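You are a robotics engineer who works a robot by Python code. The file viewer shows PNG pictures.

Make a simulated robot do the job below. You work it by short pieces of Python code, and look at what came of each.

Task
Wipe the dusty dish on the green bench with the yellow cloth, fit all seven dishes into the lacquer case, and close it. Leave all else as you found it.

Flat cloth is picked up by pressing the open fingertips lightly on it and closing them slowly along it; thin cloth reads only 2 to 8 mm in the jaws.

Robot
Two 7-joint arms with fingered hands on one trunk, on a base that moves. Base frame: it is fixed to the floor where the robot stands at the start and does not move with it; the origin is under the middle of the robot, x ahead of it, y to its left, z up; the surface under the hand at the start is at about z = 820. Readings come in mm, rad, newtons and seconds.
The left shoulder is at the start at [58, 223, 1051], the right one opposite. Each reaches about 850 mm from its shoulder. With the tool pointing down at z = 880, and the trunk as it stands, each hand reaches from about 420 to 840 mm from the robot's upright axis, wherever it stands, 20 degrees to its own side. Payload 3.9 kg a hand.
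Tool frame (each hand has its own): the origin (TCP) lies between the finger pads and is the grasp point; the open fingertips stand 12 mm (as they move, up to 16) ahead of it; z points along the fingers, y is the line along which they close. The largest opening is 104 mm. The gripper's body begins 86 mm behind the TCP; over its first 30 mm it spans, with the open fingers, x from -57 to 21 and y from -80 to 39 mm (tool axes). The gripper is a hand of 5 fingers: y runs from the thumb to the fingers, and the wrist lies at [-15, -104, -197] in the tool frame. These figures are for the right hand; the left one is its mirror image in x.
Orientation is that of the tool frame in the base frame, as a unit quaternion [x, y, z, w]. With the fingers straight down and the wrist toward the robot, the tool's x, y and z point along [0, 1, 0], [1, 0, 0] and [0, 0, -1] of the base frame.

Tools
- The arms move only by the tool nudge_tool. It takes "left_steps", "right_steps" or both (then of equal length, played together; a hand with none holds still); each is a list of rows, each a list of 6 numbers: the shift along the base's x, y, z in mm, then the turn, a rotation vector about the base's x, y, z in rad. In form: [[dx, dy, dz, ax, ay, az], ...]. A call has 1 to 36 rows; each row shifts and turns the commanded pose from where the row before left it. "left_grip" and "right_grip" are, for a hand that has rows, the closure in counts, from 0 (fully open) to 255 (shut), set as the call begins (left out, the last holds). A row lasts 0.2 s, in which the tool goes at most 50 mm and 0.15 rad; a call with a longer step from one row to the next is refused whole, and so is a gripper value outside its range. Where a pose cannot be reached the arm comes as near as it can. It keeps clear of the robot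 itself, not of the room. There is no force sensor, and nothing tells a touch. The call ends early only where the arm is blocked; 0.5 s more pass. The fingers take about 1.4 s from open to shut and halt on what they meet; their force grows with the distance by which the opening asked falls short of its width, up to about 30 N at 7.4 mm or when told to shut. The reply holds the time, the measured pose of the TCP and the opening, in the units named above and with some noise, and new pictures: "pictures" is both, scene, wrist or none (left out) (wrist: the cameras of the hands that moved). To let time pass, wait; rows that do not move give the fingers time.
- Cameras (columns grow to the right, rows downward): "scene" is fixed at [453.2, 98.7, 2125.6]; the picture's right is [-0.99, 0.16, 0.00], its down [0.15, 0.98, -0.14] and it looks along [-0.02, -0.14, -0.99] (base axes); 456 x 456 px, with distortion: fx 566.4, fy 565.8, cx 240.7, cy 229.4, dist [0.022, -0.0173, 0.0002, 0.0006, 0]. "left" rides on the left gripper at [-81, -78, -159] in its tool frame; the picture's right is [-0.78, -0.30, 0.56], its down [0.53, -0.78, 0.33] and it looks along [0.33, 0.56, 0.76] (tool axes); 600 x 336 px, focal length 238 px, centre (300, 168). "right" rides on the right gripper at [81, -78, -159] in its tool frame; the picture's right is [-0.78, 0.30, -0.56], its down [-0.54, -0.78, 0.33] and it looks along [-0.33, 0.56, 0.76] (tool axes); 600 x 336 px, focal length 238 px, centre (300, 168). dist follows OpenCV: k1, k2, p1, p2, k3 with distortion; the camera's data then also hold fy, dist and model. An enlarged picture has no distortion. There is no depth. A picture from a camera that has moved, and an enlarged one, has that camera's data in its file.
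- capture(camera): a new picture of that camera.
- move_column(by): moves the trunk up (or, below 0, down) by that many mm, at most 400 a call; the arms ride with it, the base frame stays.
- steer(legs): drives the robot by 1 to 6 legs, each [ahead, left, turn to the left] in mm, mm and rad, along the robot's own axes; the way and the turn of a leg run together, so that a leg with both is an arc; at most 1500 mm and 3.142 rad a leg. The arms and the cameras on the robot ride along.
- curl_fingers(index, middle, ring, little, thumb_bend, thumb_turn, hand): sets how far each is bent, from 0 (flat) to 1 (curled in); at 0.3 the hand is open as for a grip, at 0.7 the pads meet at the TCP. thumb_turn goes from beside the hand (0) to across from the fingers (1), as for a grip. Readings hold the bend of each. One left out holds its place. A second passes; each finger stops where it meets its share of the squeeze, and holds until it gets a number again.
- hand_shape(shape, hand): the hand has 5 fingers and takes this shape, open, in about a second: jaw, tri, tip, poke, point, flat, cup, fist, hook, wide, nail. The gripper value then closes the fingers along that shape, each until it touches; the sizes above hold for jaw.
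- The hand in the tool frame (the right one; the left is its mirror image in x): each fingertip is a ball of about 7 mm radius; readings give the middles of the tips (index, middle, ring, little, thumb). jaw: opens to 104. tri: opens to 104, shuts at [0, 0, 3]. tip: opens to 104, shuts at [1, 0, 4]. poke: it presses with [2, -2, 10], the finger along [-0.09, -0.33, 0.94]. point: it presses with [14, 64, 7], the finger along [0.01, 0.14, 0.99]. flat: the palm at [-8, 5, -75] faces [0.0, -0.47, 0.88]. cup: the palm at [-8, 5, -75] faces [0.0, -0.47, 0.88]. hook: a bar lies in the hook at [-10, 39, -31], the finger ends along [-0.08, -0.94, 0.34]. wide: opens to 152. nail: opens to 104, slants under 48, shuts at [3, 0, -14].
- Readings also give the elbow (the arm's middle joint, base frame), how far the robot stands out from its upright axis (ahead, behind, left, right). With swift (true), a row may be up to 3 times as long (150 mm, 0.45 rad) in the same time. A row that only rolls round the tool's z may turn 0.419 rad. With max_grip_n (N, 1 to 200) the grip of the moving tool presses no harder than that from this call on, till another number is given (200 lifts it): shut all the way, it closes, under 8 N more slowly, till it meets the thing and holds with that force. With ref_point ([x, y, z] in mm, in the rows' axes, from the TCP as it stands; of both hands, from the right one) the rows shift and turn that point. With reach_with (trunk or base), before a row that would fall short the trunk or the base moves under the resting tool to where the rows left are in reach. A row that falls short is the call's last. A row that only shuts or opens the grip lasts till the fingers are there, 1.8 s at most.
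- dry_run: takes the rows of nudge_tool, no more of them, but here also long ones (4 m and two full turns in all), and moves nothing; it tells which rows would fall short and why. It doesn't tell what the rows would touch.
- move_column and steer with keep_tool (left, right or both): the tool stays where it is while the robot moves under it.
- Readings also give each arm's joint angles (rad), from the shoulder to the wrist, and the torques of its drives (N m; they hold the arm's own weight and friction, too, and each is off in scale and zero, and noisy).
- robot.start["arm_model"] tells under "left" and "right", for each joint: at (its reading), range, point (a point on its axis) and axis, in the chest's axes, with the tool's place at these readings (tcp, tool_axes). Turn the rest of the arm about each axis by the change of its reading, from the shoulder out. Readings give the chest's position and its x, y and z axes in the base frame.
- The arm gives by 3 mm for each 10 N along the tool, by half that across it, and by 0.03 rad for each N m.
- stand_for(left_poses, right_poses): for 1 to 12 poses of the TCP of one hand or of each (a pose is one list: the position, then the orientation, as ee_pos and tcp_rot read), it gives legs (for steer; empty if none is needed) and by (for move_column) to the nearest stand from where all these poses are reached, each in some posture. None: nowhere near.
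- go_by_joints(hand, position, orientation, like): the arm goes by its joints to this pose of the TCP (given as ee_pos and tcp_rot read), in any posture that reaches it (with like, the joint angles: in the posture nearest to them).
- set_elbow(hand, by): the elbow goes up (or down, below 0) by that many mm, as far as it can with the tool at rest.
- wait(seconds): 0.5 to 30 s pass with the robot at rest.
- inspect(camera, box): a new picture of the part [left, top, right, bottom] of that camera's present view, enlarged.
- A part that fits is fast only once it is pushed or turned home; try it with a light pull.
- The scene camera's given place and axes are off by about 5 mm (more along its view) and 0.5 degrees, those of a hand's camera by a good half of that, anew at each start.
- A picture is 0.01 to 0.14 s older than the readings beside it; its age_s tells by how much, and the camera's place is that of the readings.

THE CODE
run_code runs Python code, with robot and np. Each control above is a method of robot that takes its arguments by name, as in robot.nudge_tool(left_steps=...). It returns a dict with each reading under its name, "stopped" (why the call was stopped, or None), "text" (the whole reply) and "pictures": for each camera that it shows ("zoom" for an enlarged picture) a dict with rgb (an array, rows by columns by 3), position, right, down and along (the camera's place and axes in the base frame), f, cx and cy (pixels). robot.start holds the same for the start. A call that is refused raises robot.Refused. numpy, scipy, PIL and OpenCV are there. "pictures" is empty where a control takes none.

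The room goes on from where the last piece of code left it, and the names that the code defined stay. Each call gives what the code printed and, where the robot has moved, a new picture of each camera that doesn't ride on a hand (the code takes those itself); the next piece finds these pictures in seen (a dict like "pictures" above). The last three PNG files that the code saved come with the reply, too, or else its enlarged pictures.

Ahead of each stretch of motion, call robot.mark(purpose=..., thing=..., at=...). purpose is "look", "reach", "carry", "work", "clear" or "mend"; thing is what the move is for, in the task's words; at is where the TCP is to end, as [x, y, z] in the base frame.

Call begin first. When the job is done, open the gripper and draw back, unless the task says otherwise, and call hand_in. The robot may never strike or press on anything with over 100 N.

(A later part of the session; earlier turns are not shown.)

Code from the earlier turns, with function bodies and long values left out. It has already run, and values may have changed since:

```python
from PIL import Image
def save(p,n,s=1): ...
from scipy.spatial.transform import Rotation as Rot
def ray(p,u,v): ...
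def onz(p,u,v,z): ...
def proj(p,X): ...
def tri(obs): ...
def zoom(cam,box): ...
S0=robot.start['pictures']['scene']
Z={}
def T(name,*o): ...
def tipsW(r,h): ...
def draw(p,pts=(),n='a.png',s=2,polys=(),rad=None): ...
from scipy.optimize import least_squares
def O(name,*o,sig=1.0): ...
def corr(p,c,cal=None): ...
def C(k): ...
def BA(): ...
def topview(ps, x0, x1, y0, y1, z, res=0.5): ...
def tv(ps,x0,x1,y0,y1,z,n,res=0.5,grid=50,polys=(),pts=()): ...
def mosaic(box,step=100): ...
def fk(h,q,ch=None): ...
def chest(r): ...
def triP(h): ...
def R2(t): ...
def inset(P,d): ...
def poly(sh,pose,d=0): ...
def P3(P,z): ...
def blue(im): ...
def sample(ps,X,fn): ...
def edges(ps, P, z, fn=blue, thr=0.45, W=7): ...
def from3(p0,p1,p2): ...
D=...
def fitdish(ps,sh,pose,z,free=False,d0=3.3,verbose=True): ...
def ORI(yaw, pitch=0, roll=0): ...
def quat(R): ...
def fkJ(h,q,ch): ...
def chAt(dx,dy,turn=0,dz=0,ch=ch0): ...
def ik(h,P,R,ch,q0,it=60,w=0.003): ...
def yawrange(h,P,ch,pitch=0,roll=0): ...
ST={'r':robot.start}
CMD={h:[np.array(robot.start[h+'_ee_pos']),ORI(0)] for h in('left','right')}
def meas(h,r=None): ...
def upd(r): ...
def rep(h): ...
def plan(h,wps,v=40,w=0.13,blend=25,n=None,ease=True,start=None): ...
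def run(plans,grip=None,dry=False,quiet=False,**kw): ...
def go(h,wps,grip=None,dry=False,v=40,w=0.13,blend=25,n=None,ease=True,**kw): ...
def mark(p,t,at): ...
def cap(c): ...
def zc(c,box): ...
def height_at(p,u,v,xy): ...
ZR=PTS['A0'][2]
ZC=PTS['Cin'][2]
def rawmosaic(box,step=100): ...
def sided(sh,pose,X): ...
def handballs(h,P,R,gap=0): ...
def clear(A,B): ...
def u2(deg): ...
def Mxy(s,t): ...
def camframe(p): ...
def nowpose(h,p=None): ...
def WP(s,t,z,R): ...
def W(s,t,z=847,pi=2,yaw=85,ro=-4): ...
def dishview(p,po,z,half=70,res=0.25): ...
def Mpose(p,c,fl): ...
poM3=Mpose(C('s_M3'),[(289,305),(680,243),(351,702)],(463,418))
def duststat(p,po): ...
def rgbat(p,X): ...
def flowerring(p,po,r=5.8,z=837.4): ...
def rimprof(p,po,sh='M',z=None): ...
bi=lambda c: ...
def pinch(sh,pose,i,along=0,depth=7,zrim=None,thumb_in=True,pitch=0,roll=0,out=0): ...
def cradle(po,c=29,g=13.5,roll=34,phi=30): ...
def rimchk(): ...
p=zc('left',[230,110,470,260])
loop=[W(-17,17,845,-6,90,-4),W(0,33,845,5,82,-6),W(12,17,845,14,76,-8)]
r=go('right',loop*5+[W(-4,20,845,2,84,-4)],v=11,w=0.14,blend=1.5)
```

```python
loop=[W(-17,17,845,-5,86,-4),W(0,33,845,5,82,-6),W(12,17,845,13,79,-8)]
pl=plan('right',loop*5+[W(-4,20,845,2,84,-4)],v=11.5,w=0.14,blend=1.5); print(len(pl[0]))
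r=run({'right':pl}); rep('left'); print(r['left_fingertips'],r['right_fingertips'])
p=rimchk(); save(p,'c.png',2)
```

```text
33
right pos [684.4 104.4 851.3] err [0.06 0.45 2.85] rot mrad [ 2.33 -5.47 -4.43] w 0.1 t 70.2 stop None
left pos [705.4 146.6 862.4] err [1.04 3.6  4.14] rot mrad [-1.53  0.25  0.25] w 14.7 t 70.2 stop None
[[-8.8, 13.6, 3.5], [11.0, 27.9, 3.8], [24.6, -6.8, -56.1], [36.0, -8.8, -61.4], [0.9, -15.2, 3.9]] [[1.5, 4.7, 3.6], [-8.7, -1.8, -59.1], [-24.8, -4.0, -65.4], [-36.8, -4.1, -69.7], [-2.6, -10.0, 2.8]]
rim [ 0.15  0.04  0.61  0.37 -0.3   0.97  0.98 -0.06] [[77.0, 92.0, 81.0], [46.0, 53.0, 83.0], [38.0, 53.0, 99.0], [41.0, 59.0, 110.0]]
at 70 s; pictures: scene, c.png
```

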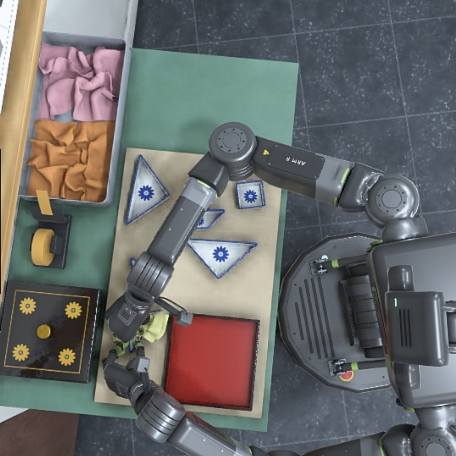

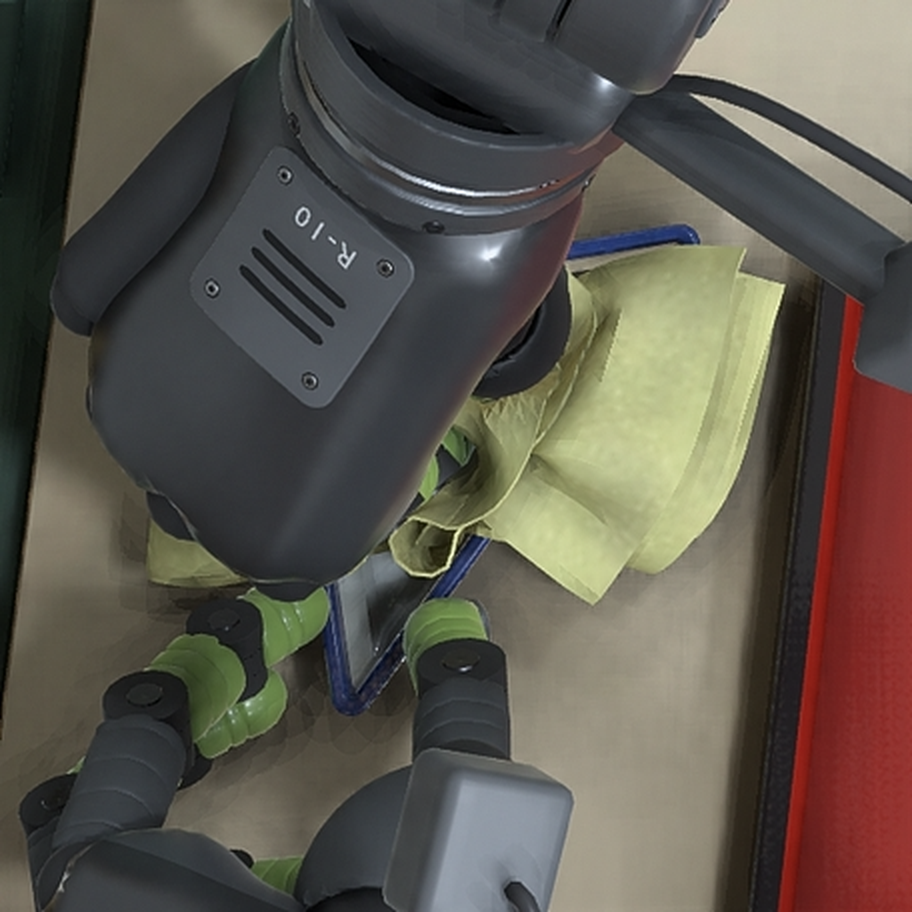

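```python
wp=loop*2+[W(-2,23,846,5,82,-6),W(-2,23,900,5,82,-6),(np.array([640,10,945.]),ORI(30,3,-3))]
pl=plan('right',wp[:-2],v=11.5,w=0.14,blend=1.5,ease=False); p2=plan('right',wp[-2:],v=25,blend=15,start=pl[1])
r=run({'right':(pl[0]+p2[0],p2[1])}); rep('left')
Z['s_M4']=zoom('scene',[100,290,180,370]); save(Z['s_M4'],'a.png',2); p=C('s_M4')
D['M']=('M',fitdish([p],*D['M'],ZR-0.7,d0=2.5))
print(bi(flowerring(p,D['M'][1])),bi(rimprof(p,D['M'][1])))
save(zoom('left',[230,110,470,260]),'b.png',2)
```

```text
right pos [638.5   7.5 945.1] err [-1.5 -2.5  0.1] rot mrad [3.54 1.04 4.87] w 0.1 t 75.1 stop None
left pos [704.3 145.9 862.6] err [-0.06  2.9   4.34] rot mrad [ 0.63 -2.77 -0.58] w 15.3 t 75.1 stop None
M [684.82 103.34] ang -44.4 d 2.50 rms 0.34 n [28 40 33] w [2.2, 2.9, 3.0]
[1.08 1.03 1.04 0.97 1.   0.97 0.97 1.02 0.97 0.97 1.03 1.05] [0.85 0.87 0.82 0.81 0.02 0.69 0.67 0.83 0.91 0.92 0.86 0.89 0.91 0.91
 0.87 0.89 0.92 0.95]
at 75 s; pictures: scene, a.png, b.png
```

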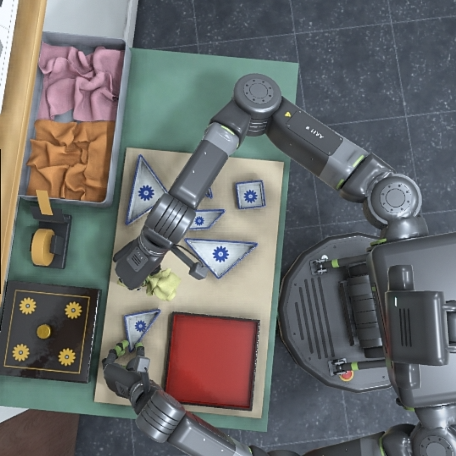

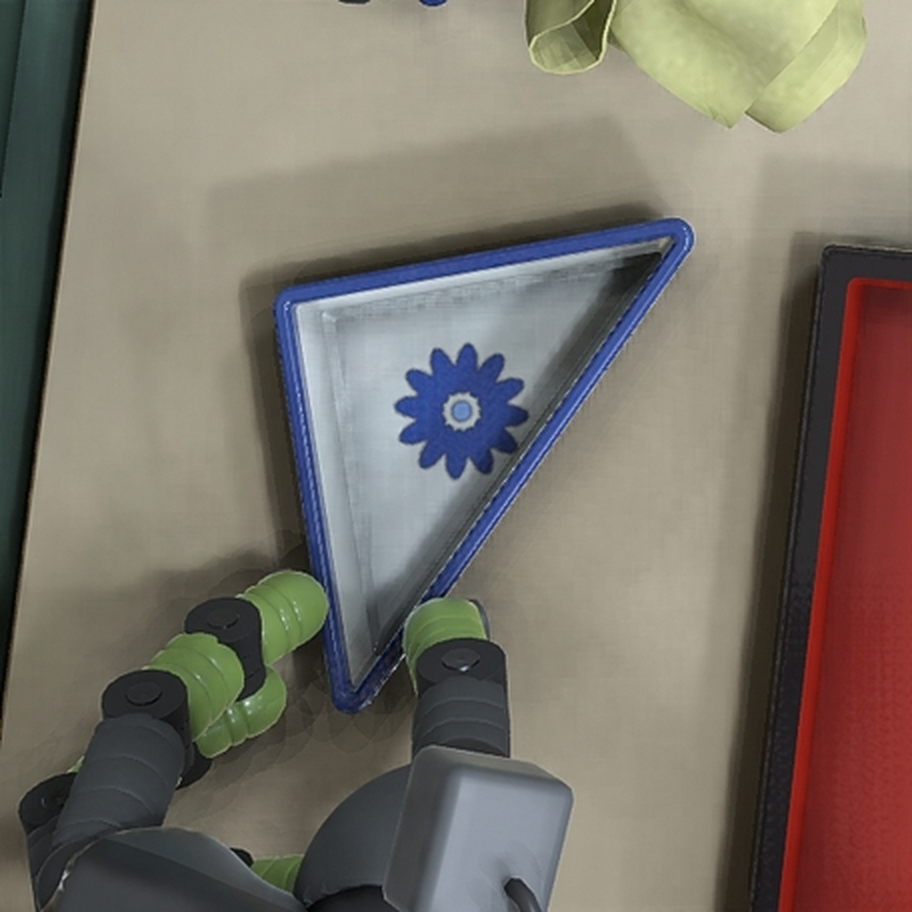

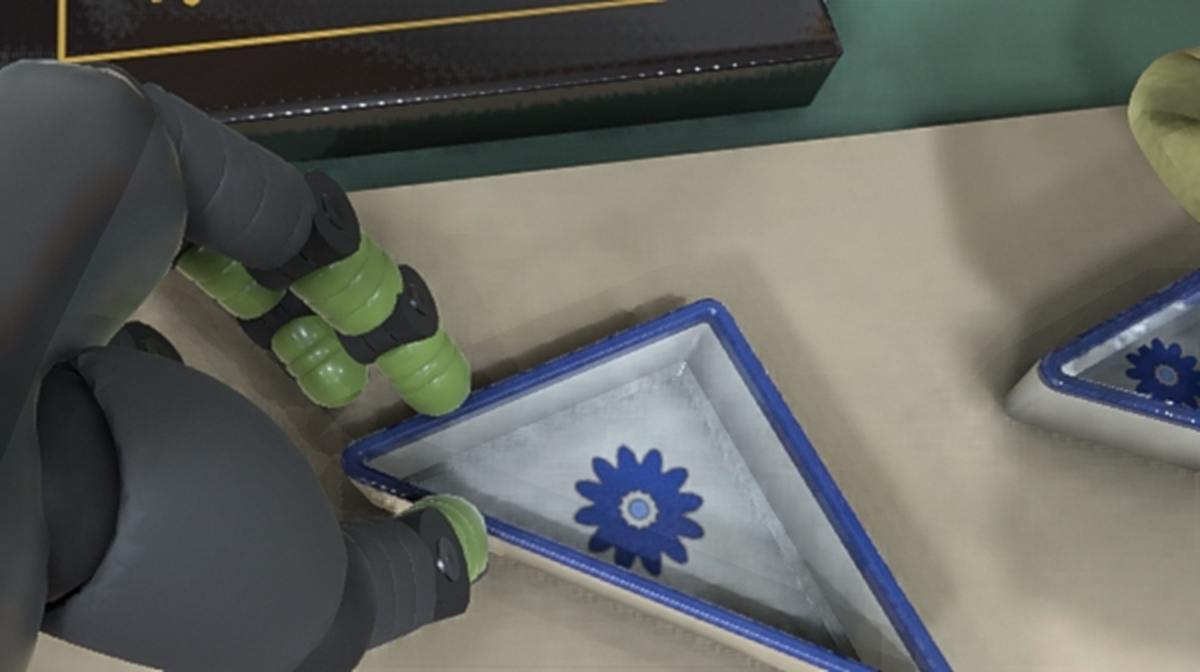

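```python
ims=[]
for k in('M','Q','B','P'):
    sh,po=D[k]; c=proj(corr(S0,'s'),np.r_[po[:2],845]); p=zc('scene',[c[0]-38,c[1]-38,c[0]+38,c[1]+38])
    f=flowerring(p,po,5.5); print(k,bi(f),f.mean(0)); ims.append(p['rgb'][114:342,114:342])
Image.fromarray(np.concatenate([np.concatenate(ims[:2],1),np.concatenate(ims[2:],1)],0)).resize((1100,1100),Image.LANCZOS).save('a.png')
```

```text
M [1.07 1.03 1.04 1.01 1.   0.97 0.95 0.98 0.98 0.97 0.96 1.04] [ 50.    69.62 134.86]
Q [1.14 1.12 1.12 1.12 1.12 1.12 1.12 1.12 1.13 1.13 1.14 1.13] [ 44.3   69.56 139.24]
B [0.88 0.67 0.64 0.75 0.73 0.84 1.01 1.07 1.08 1.11 1.03 0.97] [ 63.83  88.67 154.37]
P [1.24 1.24 1.28 1.29 1.29 1.31 1.3  1.32 1.28 1.25 1.25 1.2 ] [ 40.37  71.37 151.92]
at 75 s; pictures: a.png
```

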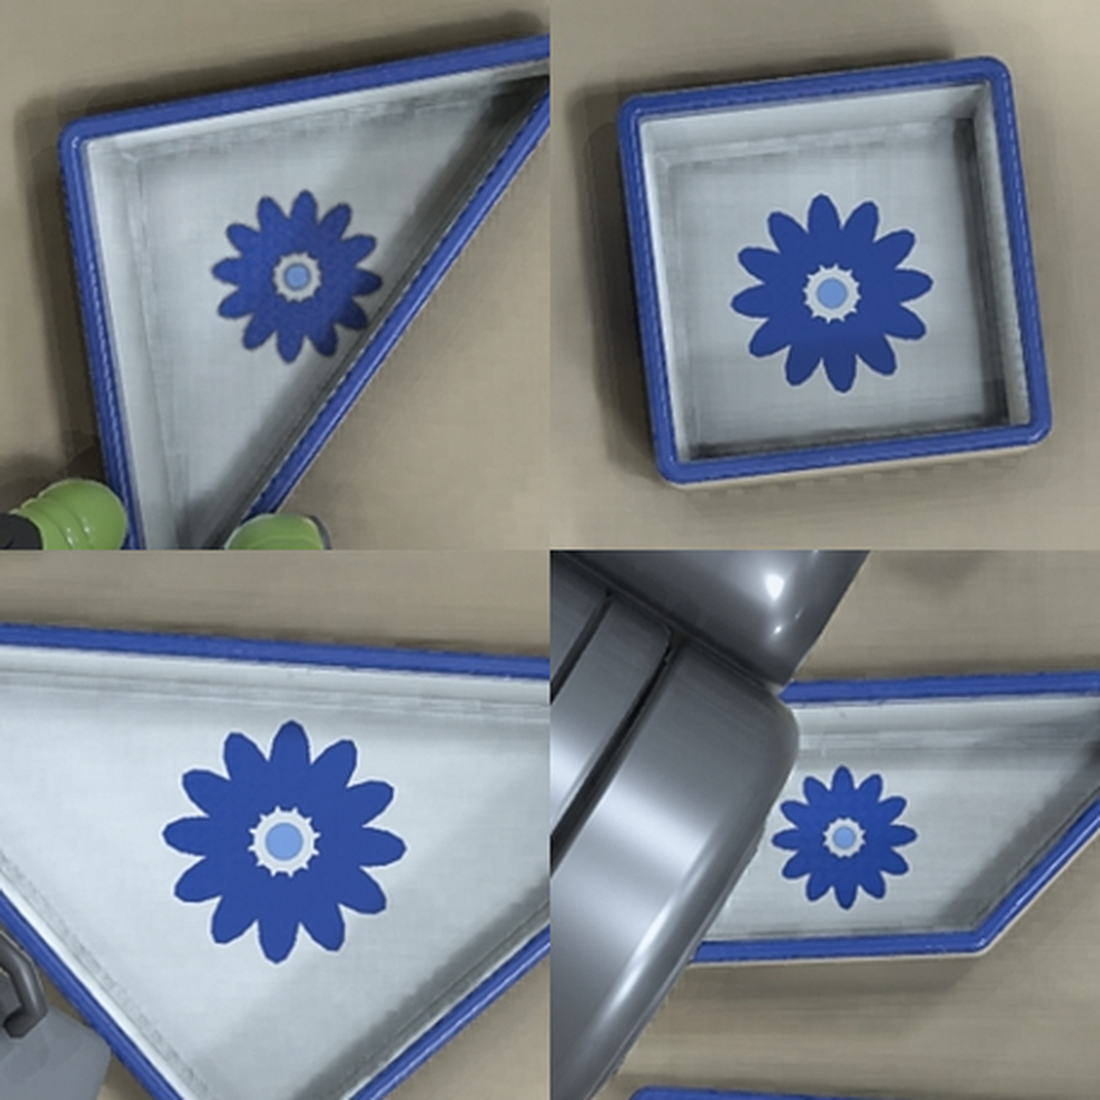

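```python
aM=np.degrees(D['M'][1][2]); PH=CMD['right'][0].copy(); RH=CMD['right'][1].copy()
mark('work','dusty dish',W(0,22)[0])
p1=plan('right',[W(-6,22,900,5,82,-6),W(-2,23,870,5,82,-6),W(-2,23,845,5,82,-6)],v=24,blend=12)
loop=[W(-17,17,845,-5,86,-4),W(0,33,845,5,82,-6),W(12,17,845,13,79,-8)]
p2=plan('right',loop*3+[W(-2,22,845,2,84,-4)],v=11.5,w=0.14,blend=1.5,start=p1[1],ease=False)
r=run({'right':(p1[0]+p2[0],p2[1])})
p1=plan('right',[W(-2,22,871,5,84,-4),W(2,4,866.5,8,84,-4),W(-48,6,866.5,5,84,-4),W(-8,50,866.5,5,84,-4),W(-8,45,900,5,82,-6)],v=13,blend=4)
p2=plan('right',[(PH,RH)],v=30,start=p1[1])
r=run({'right':(p1[0]+p2[0],p2[1])}); rep('left')
Z['s_M5']=zoom('scene',[100,290,180,370]); p=C('s_M5')
D['M']=('M',fitdish([p],*D['M'],ZR-0.7,d0=2.5))
print(bi(flowerring(p,D['M'][1])),bi(rimprof(p,D['M'][1])))
Image.fromarray(np.concatenate([Z['s_M4']['rgb'][80:380,110:380],Z['s_M5']['rgb'][80:380,110:380]],1)).resize((1350,750),Image.LANCZOS).save('a.png')
```

```text
right pos [689.4 103.6 851.9] err [1.94 0.97 3.45] rot mrad [ 5.12 -4.91  0.1 ] w 0.1 t 81.5 stop None
right pos [639.2   8.  943.6] err [-0.8 -2.  -1.4] rot mrad [ 4.42 -1.35 -5.14] w 0.1 t 86.7 stop None
left pos [704.3 145.6 859.4] err [-0.06  2.6   1.14] rot mrad [ 2.32  0.76 -3.2 ] w 12.7 t 86.7 stop None
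M [685.72 108.65] ang -33.1 d 2.50 rms 1.23 n [22  0  9] w [3.1, 3.9]
[ 0.08  0.08  0.1   0.87 -0.08 -0.12 -0.14 -0.14 -0.08  0.89  0.    0.07] [ 0.9   0.91  0.85  0.83 -0.22 -0.24  0.11 -0.26 -0.14 -0.14 -0.15 -0.14
 -0.14  0.7   0.06  0.99  0.1   0.1 ]
at 87 s; pictures: scene, a.png
```

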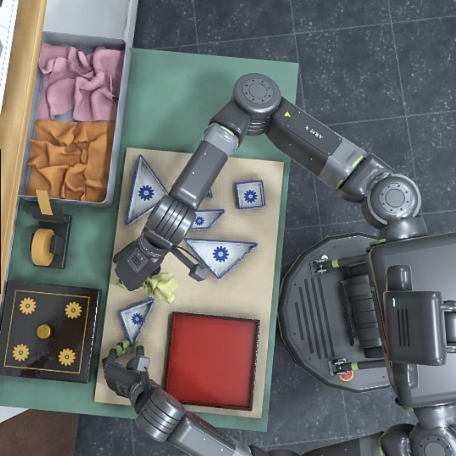

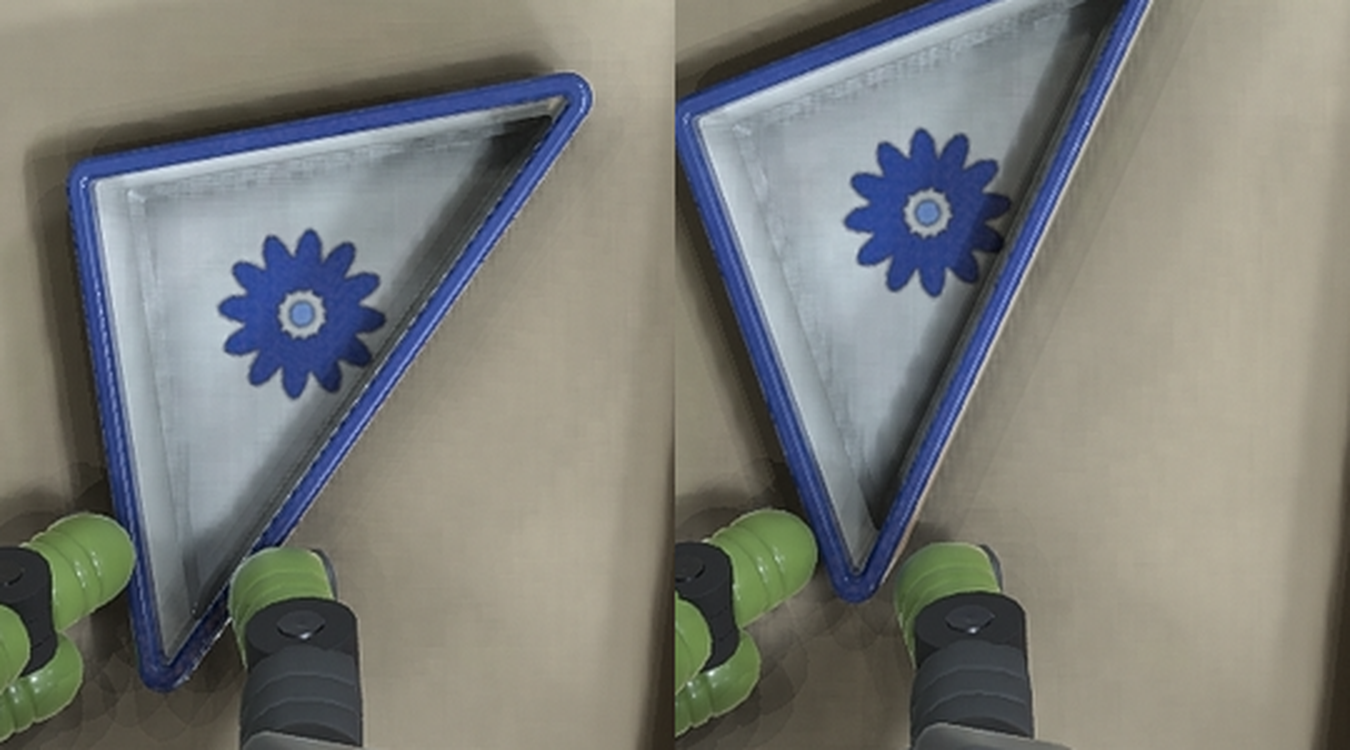

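```python
p=zc('scene',[98,285,174,361]); 
f=onz(C('s_M5'),110+(927-675)/2.5,80+213/2.5,837.4)
D['M']=('M',fitdish([p],'M',[f[0],f[1],np.radians(-29)],ZR-0.7,d0=2.5))
print(bi(flowerring(p,D['M'][1],5.5)),flowerring(p,D['M'][1],5.5).mean(0),bi(rimprof(p,D['M'][1])))
draw(p,[],'a.png',polys=[P3(poly(*D['M'],1),ZR-1)])
```

```text
M [690.15  86.67] ang -33.3 d 2.50 rms 0.13 n [32 50 33] w [3.1, 2.8, 3.0]
[1.1  1.09 1.07 1.04 1.05 1.02 0.95 0.94 0.95 0.98 0.99 1.07] [ 46.14  65.53 127.82] [0.86 0.9  0.9  0.87 0.87 0.83 0.79 0.83 0.85 0.9  0.9  0.86 0.86 0.87
 0.93 0.94 0.92 0.94]
at 87 s; pictures: a.png
```

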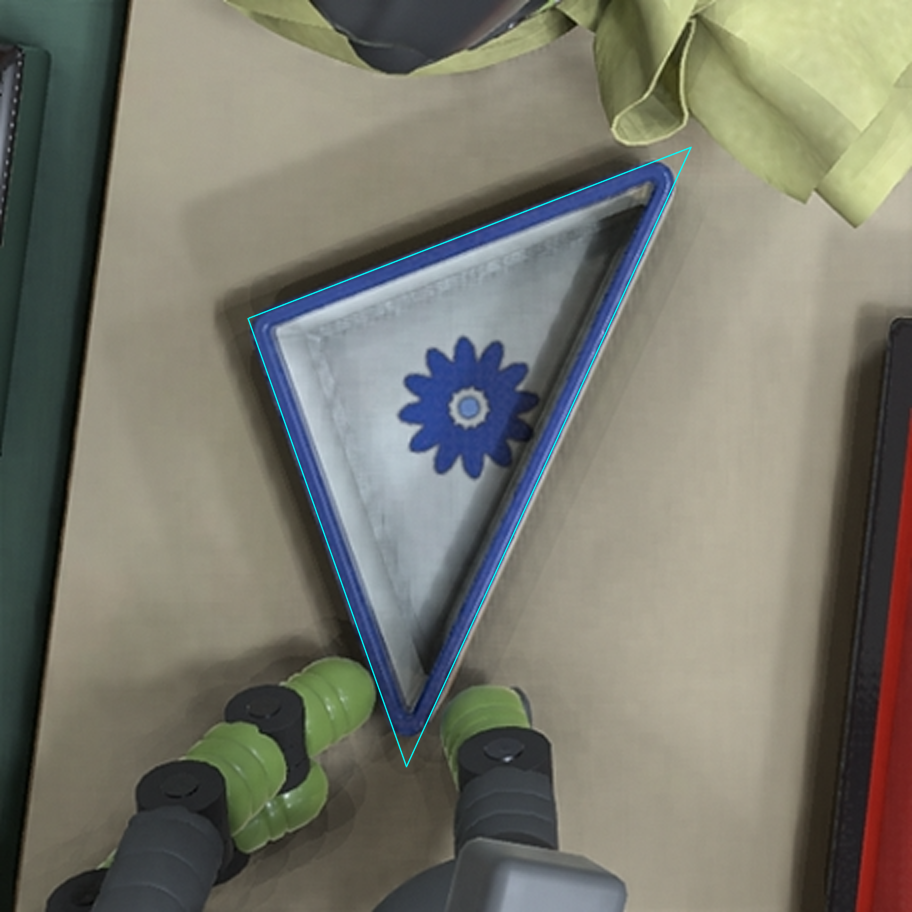

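```python
def red(im):
    im=im.astype(float); return im[...,0]-(im[...,1]+im[...,2])/2
def fitcase(ps,c0,z,verbose=True):
    x=np.array(c0,float); sq=np.array([[1,-1],[1,1],[-1,1],[-1,-1.]])
    for it in range(2):
        P=sq*x[3]@R2(x[2]).T+x[:2]; pts=[]; si=[]; ts=np.arange(-4,3.01,.1)
        for i in range(4):
            a,b=P[i],P[(i+1)%4]; e=(b-a)/np.linalg.norm(b-a); nn=np.array([-e[1],e[0]])
            for s in np.arange(6,177,3.):
                X=a+s*e+ts[:,None]*nn; v=sample(ps,P3(X,z),red)
                if np.isnan(v).any() or v.max()<35 or v[0]>12: continue
                k=np.argmax(v>min(v.max(),70)*0.5); pts.append(X[k]); si.append(i)
        pts=np.array(pts); si=np.array(si)
        def f(x):
            N=np.array([[1,0],[0,1],[-1,0],[0,-1.]])@R2(x[2]).T; return ((pts-x[:2])*N[si]).sum(1)-x[3]
        s=least_squares(f,x,loss='soft_l1',f_scale=0.2); x=s.x
    if verbose: print('case',x[:2],'ang %.2f half %.2f rms %.2f'%(np.degrees(x[2]),x[3],np.sqrt(np.median(s.fun**2))),np.bincount(si))
    return x
Z['s_case2']=zoom('scene',[155,303,265,413])
CASE=fitcase([C('s_case2')],[539,202.5,np.radians(-15),91.5],ZC); fitcase([C('s_case')],CASE,ZC)
LAY={'B':('L',[-60,0],0),'A':('L',[0,60],-90),'M':('M',[60,-60],-45),'S2':('S',[75,45],180),'S1':('S',[0,-30],90),'Q':('Q',[45,0],45),'P':('P',[-22.5,-67.5],0)}
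def target(k,sc=1.014,off=(0,0)):
    sh,c,a=LAY[k]; return np.r_[CASE[:2]+R2(CASE[2])@(np.array(c)*sc+off),CASE[2]+np.radians(a)]
def casepoly(d=0): return np.array([[1,-1],[1,1],[-1,1],[-1,-1.]])*(CASE[3]+d)@R2(CASE[2]).T+CASE[:2]
tv([C('s_case2')],420,670,70,340,ZC,'a.png',res=0.3,polys=[poly(LAY[k][0],target(k),1) for k in LAY]+[casepoly()])
ZF=838.0; ZT=ZF+24.2
wp=[(np.array([420,-310,930.]),ORI(10)),(np.array([369,-358,900.]),ORI(0)),(np.array([369,-358,842.]),ORI(0)),(np.array([380,-340,920.]),ORI(10))]
PB,RB=pinch('L',D['B'][1],0,along=-18,pitch=-8); PBt,RBt=pinch('L',target('B'),0,along=-18,pitch=-8,zrim=ZT); print(PB,PBt,np.degrees(np.arctan2(RB[1,1],RB[0,1])))
wp+=[(PB+[0,0,60],RB),(PB,RB),(PB+[0,0,60],RB),(PBt+[0,0,50],RBt),(PBt,RBt),(np.array([800,80,950.]),ORI(10,15)),(np.array([888,80,865.]),ORI(10,15))]
def longrows(h,wps):
    rows=[];P,R=CMD[h]
    for P2,R2_ in wps: rows.append(np.r_[P2-P,Rot.from_matrix(R2_@R.T).as_rotvec()].tolist()); P,R=P2,R2_
    return rows
print(robot.dry_run(right_steps=longrows('right',wp))['text'])
```

```text
case [539.36 202.46] ang -14.98 half 91.92 rms 0.00 [53 48 57 57]
case [539.39 202.5 ] ang -14.96 half 91.89 rms 0.00 [57 57 22 32]
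[461.83   6.93 852.77] [514.38 238.67 858.47] 121.82369215616743
every row is in reach
right fingertips at the last pose, as now bent (base frame): [[893.0, 82.0, 863.0], [872.0, 67.0, 922.0], [872.0, 51.0, 927.0], [871.0, 39.0, 932.0], [880.0, 75.0, 860.0]]
at 87 s; pictures: scene, a.png
```

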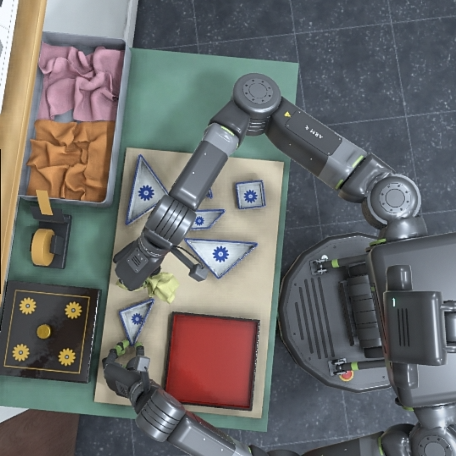

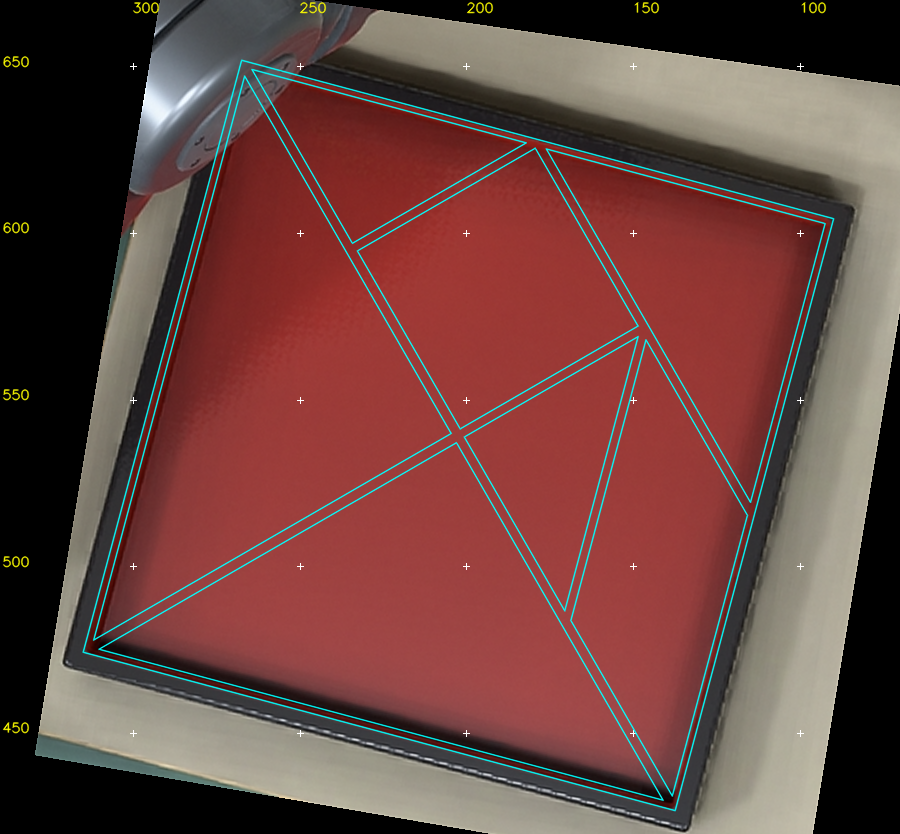

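```python
PM,RM=pinch('M',D['M'][1],1,depth=7,thumb_in=False,pitch=13); print(PM)
pl=plan('left',[(CMD['left'][0]+[0,3,28],None),(PM+[0,0,30],RM)],v=14,w=0.08,blend=15)
pr=plan('right',[(np.array([430,-290,945.]),ORI(10)),(np.array([369,-358,925.]),ORI(0)),(np.array([369,-357,885.]),ORI(0))],v=40,blend=30)
run({'left':pl,'right':pr},dry=True)
mark('carry','yellow cloth',[369,-357,845])
r=run({'left':pl,'right':pr},{'left':200})
print(r['left_fingertips'],r['left_elbow'],r['right_elbow'],r['right_joint angles'])
Pn,Rn=nowpose('left'); tp=np.array(r['left_fingertips'])@Rn.T+Pn; print(Pn-CMD['left'][0])
for t in tp[[0,1,4]]: print(t,sided(*D['M'],t))
p=zc('left',[200,110,480,290]); fitdish([p],*D['M'],ZR-0.7,d0=2.5); draw(p,tp[[0,1,4]],'a.png',rad=7,polys=[P3(poly(*D['M'],1),ZR-1)])
save(zoom('right',[130,100,450,336]),'b.png',2)
```

```text
[674.63  96.88 852.71]
15 rows: every row is in reach
left fingertips at the last pose, as now bent (base frame): [[681.0, 83.0, 883.0], [703.0, 93.0, 887.0], [672.0, 130.0, 936.0], [676.0, 140.0, 942.0], [664.0, 106.0, 878.0]]
right fingertips at the last pose, as now bent (base frame): [[374.0, -356.0, 882.0], [367.0, -367.0, 944.0], [365.0, -383.0, 950.0], [364.0, -395.0, 955.0], [360.0, -361.0, 882.0]]
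left pos [673.8  99.1 885.5] err [-0.83  2.22  2.79] rot mrad [-3.32  0.22  2.68] w 22.1 t 91.0 stop None
right pos [ 367.8 -357.6  885.8] err [-1.2 -0.6  0.8] rot mrad [-2.83 -2.83  4.24] w 0.1 t 91.0 stop None
[[-9.1, 18.1, 4.0], [9.4, 19.2, 3.3], [24.6, -6.8, -56.1], [36.0, -8.8, -61.4], [-0.2, -18.8, 3.7]] [444.5, 449.7, 935.8] [-35.0, -325.7, 1066.1] [1.66, 2.201, -1.421, 2.119, 1.707, -0.976, -0.093]
[1.82 1.77 1.34]
[687.02  80.92 884.32] [34.23 21.76 25.  ]
[697.88  95.92 885.18] [20.56 22.58 37.5 ]
[661.69 107.99 876.17] [ 53.56 -14.28  56.64]
M [690.28  86.44] ang -33.1 d 2.50 rms 0.30 n [ 1 27 30] w [3.0, 3.1, 2.7]
at 91 s; pictures: scene, a.png, b.png
```

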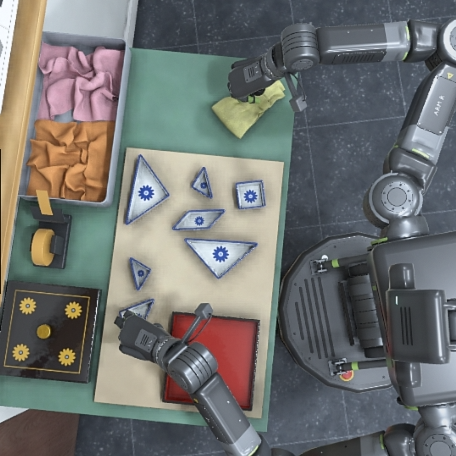

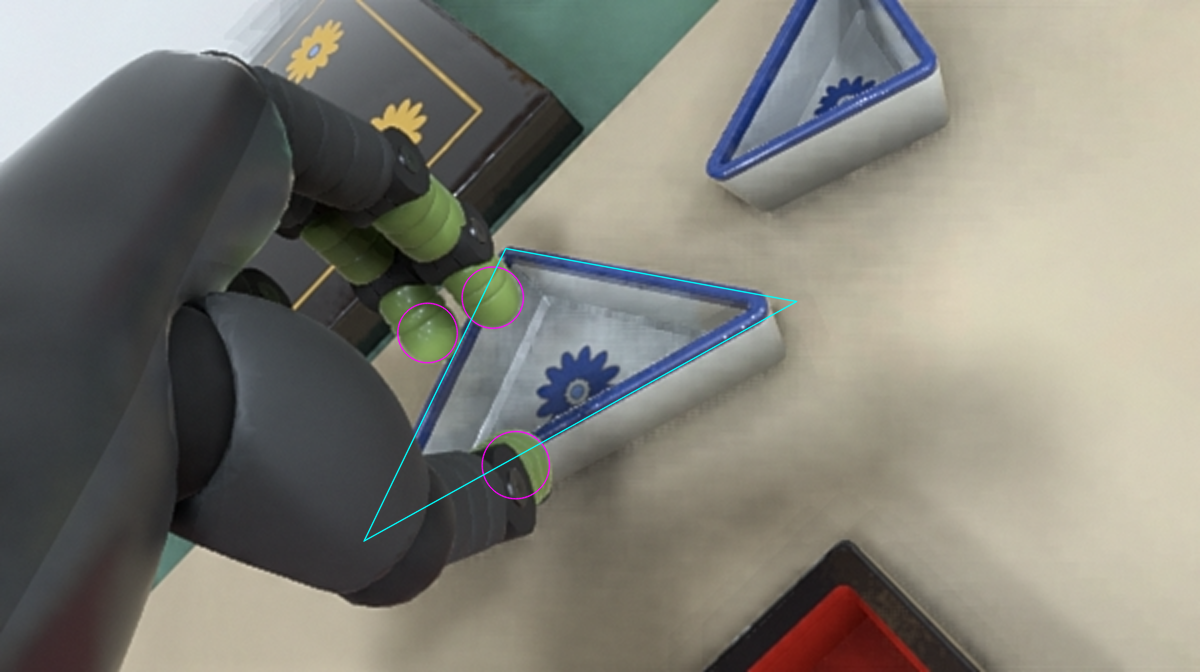

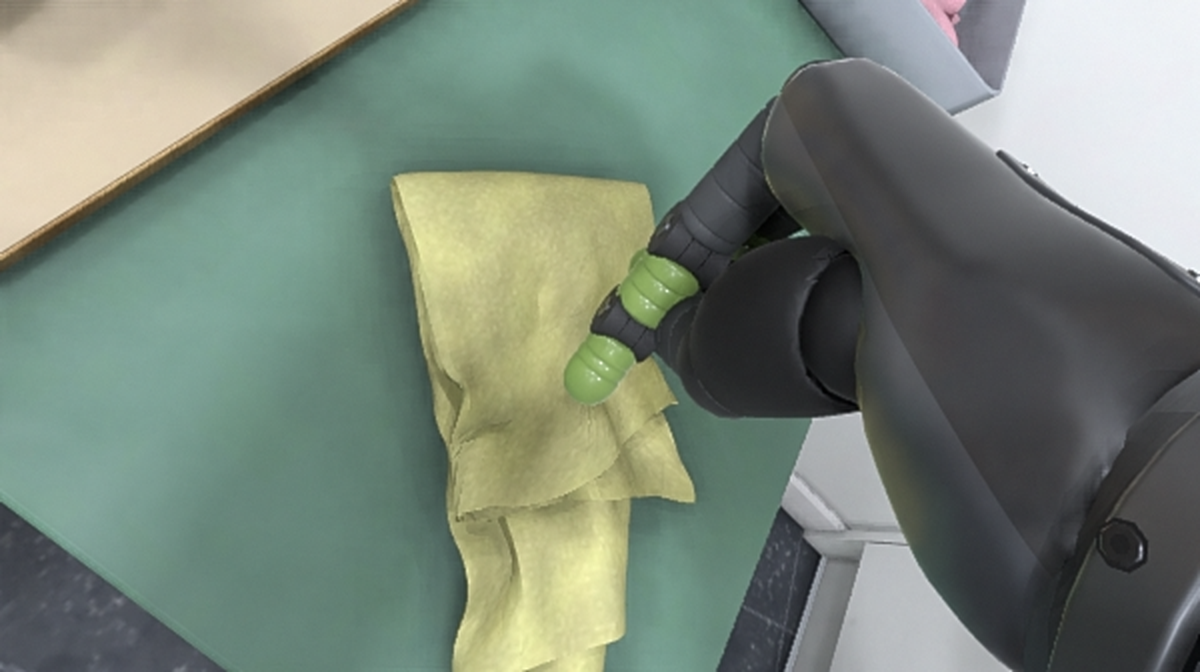

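```python
print(ST['r']['right_fingertips'],ST['r']['right_bend'])
Z['s_cl2']=zoom('scene',[200,55,300,155]); Z['r_cl3']=robot.capture(camera='right')['pictures']['right']
tv([C('s_cloth')],240,470,-480,-240,828,'a.png',res=0.3); tv([C('s_cl2')],240,470,-480,-240,828,'b.png',res=0.3); tv([C('r_cl3')],240,470,-480,-240,828,'c.png',res=0.3)
```

```text
[[6.6, -22.8, -10.1], [-8.9, 0.3, -58.6], [-24.8, -4.0, -65.4], [-36.8, -4.1, -69.7], [-2.9, 13.6, -7.5]] [0.8, 1.0, 1.0, 1.0, 0.84, 1.0]
at 91 s; pictures: a.png, b.png, c.png
```

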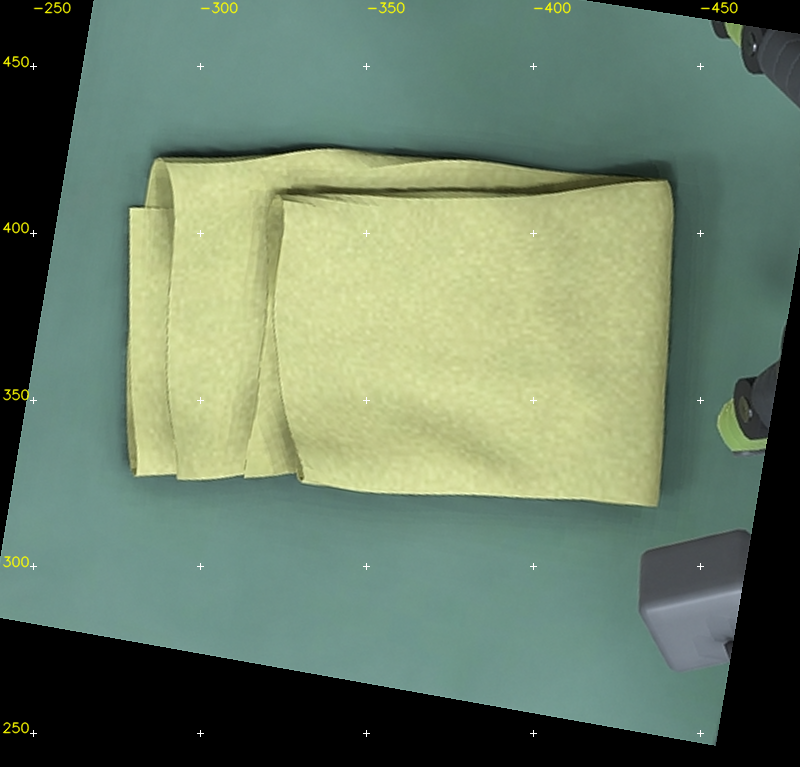

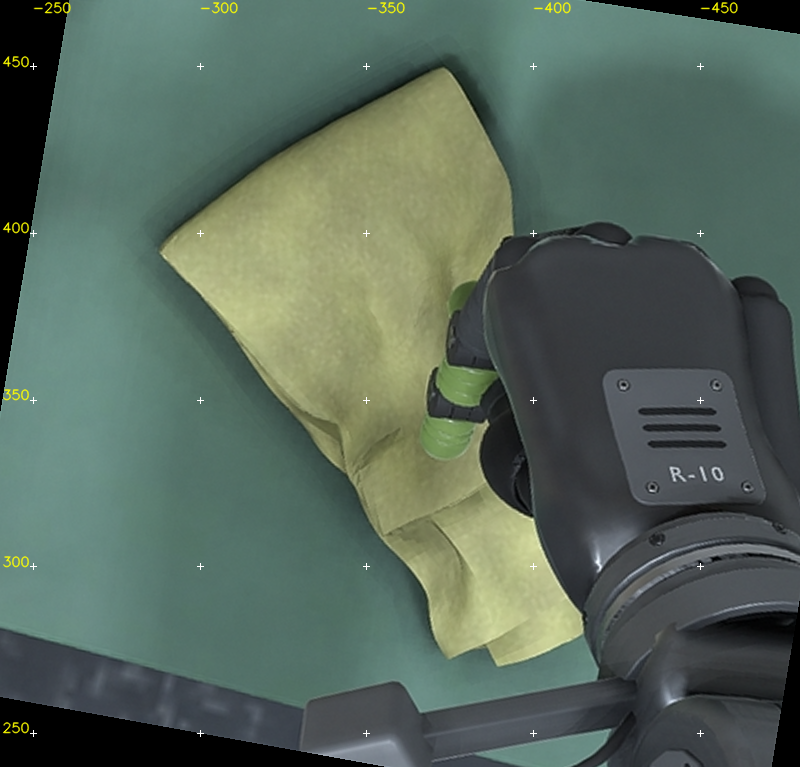

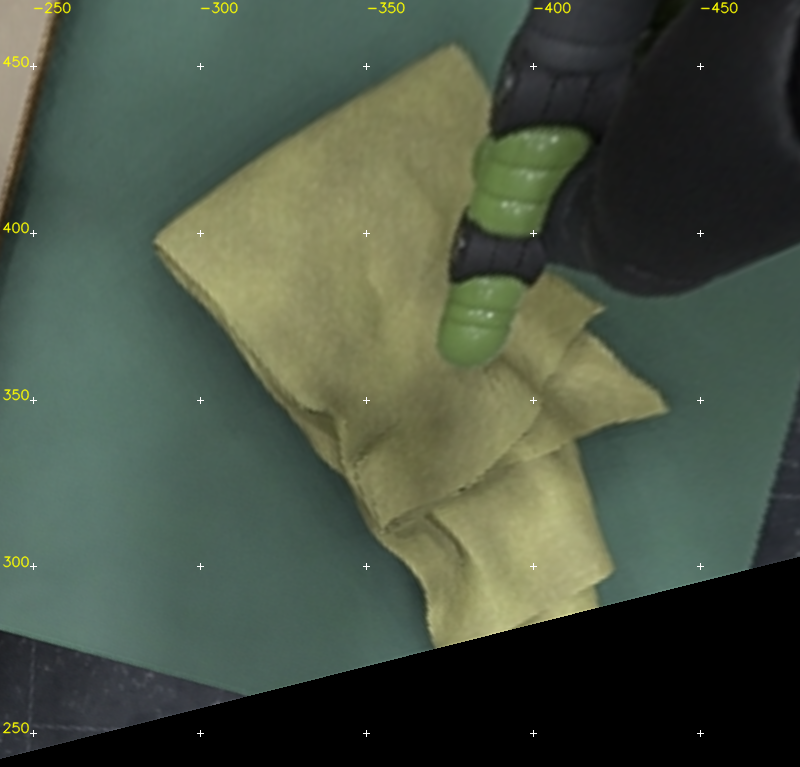

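```python
mark('mend','yellow cloth',[368,-360,832])
r=upd(robot.hand_shape(shape='tri',hand='right')); print(r['right_fingertips'])
cc=np.array([366,-360.])
wr=[(np.r_[cc,868],ORI(110)),(np.r_[cc,850],ORI(120)),(np.r_[cc,832.5],ORI(120))]
print(robot.dry_run(right_steps=longrows('right',wr+[(np.r_[cc,860],ORI(60)),(np.r_[cc,836],ORI(0))]))['text'])
pr=plan('right',wr,v=10,w=0.14,blend=6); pl=plan('left',[(PM+[-1,-1,0],RM)],v=8)
r=run({'right':pr,'left':pl},{'right':140},max_grip_n=30)
print(r['right_fingertips'],r['right_elbow'],r['right_joint angles'],nowpose('right')[0]-CMD['right'][0])
Pn,Rn=nowpose('left'); tp=np.array(r['left_fingertips'])@Rn.T+Pn; print(Pn-PM)
for t in tp[[0,1,4]]: print(t,sided(*D['M'],t))
save(zoom('right',[130,100,450,336]),'b.png',2); save(zoom('left',[200,110,480,290]),'a.png',2)
```

```text
[[6.3, 55.1, 4.4], [-10.4, 55.9, 4.6], [-25.1, -6.6, -57.2], [-37.0, -7.9, -65.2], [0.1, -54.8, 2.8]]
every row is in reach
right fingertips at the last pose, as now bent (base frame): [[422.0, -353.0, 833.0], [423.0, -370.0, 832.0], [359.0, -386.0, 892.0], [358.0, -398.0, 901.0], [309.0, -361.0, 834.0]]
right pos [ 365.1 -358.9  834.9] err [-0.9  1.1  2.4] rot mrad [-0.52  1.93 -1.62] w 46.2 t 96.2 stop None
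left pos [673.2  97.5 854.5] err [-0.43  1.62  1.79] rot mrad [-3.32  0.22  2.68] w 22.1 t 96.2 stop None
[[9.6, 29.6, 4.2], [-8.8, 30.8, 3.3], [-25.0, -7.2, -54.4], [-35.8, -7.3, -61.2], [-0.1, -31.1, 3.0]] [132.3, -376.0, 1050.7] [1.679, 1.649, -1.573, 1.504, 2.101, -1.901, -2.161] [-2.15  0.06  2.54]
[0.44 0.34 1.45]
[685.63  79.47 854.41] [35.89 21.38 23.87]
[696.5   94.47 855.26] [22.21 22.23 36.36]
[660.31 106.57 846.31] [ 55.2  -14.66  55.53]
at 97 s; pictures: scene, b.png, a.png
```

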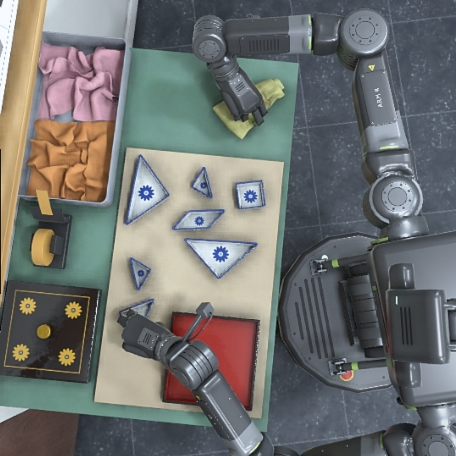

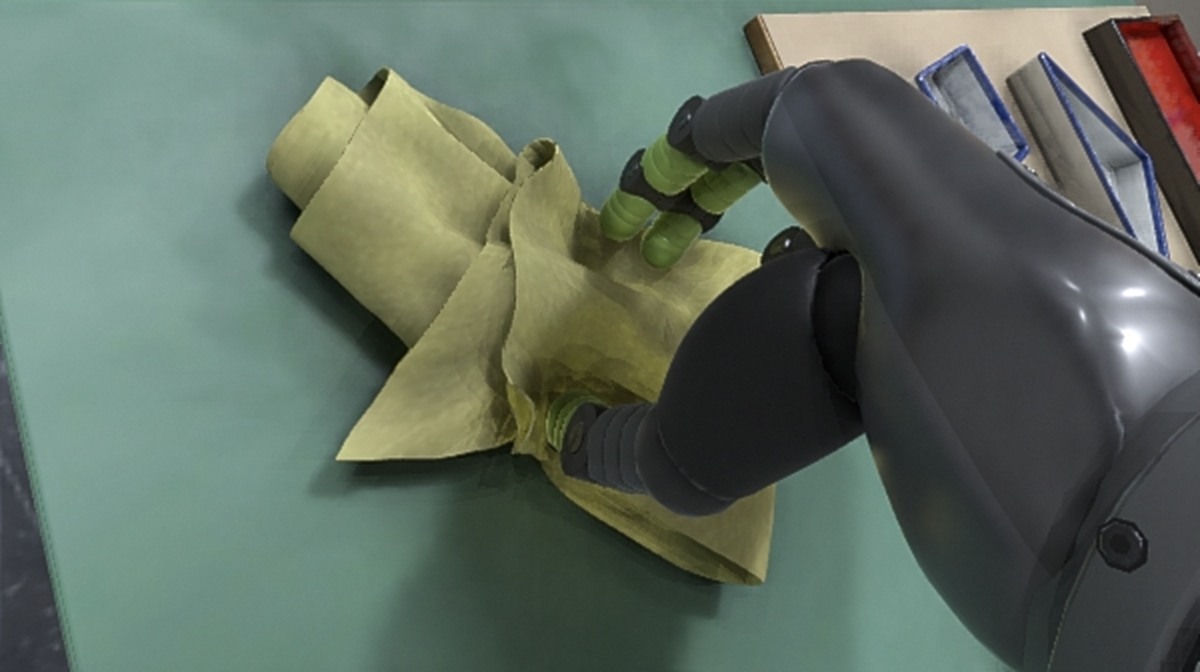

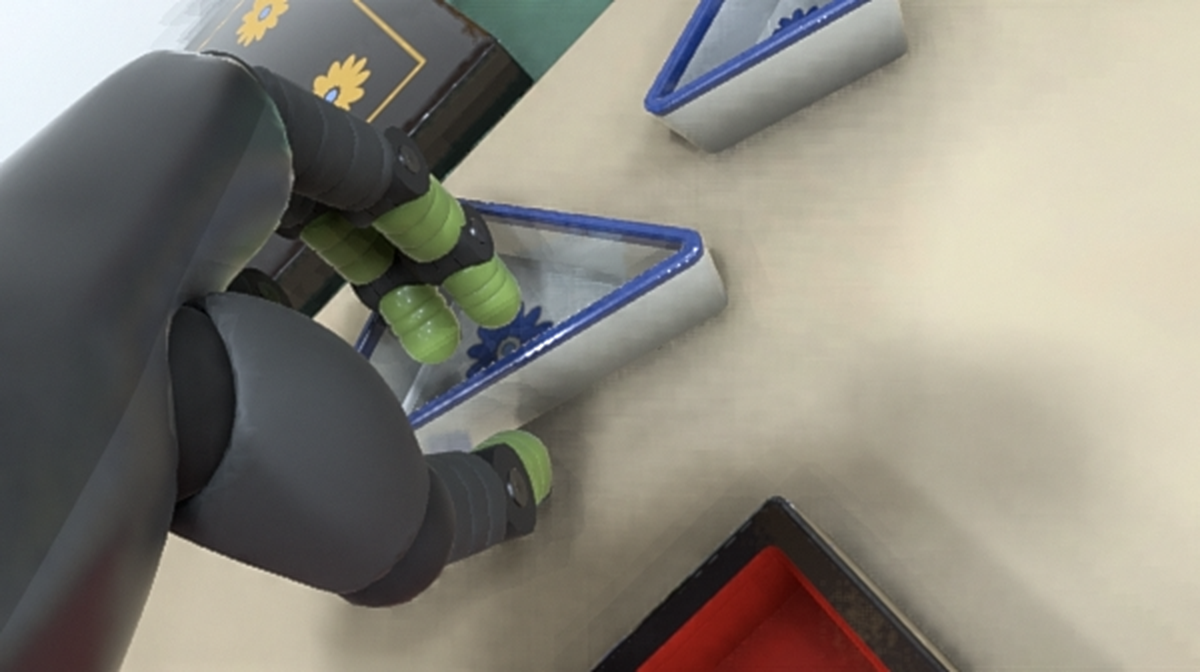

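```python
r=upd(robot.nudge_tool(right_steps=[[0]*6]*8,right_grip=255,max_grip_n=7)); rep('right'); print(r['right_fingertips'])
c2=np.array([372,-362.])
r=go('right',[(np.r_[cc,862],ORI(112)),(np.r_[c2,862],ORI(8)),(np.r_[c2,838],ORI(0))],v=12,w=0.14,blend=8,max_grip_n=10)
print(r['right_fingertips'],r['right_elbow'],r['right_joint angles'])
save(zoom('right',[130,100,450,336]),'b.png',2); tv([zc('scene',[200,55,300,155])],240,470,-480,-240,828,'a.png',res=0.3)
```

```text
right pos [ 365.5 -358.2  836.6] err [-0.5  1.8  4.1] rot mrad [ 0.    0.   -1.62] w 0.3 t 98.8 stop None
[[9.7, 2.5, 3.8], [-8.2, 3.3, 6.3], [-25.0, -7.2, -54.4], [-35.8, -7.3, -61.2], [1.2, -15.6, 4.6]]
right pos [ 373.4 -363.2  841.1] err [ 1.4 -1.2  3.1] rot mrad [-2.83 -2.83  2.83] w 0.3 t 103.3 stop None
[[9.2, 2.3, 3.8], [-8.7, 6.1, 5.3], [-25.4, -3.9, -66.4], [-36.6, -6.1, -70.2], [-2.0, -12.1, 3.8]] [-30.1, -328.8, 1076.8] [1.587, 2.183, -1.534, 2.093, 1.677, -0.803, -0.127]
at 103 s; pictures: scene, b.png, a.png
```

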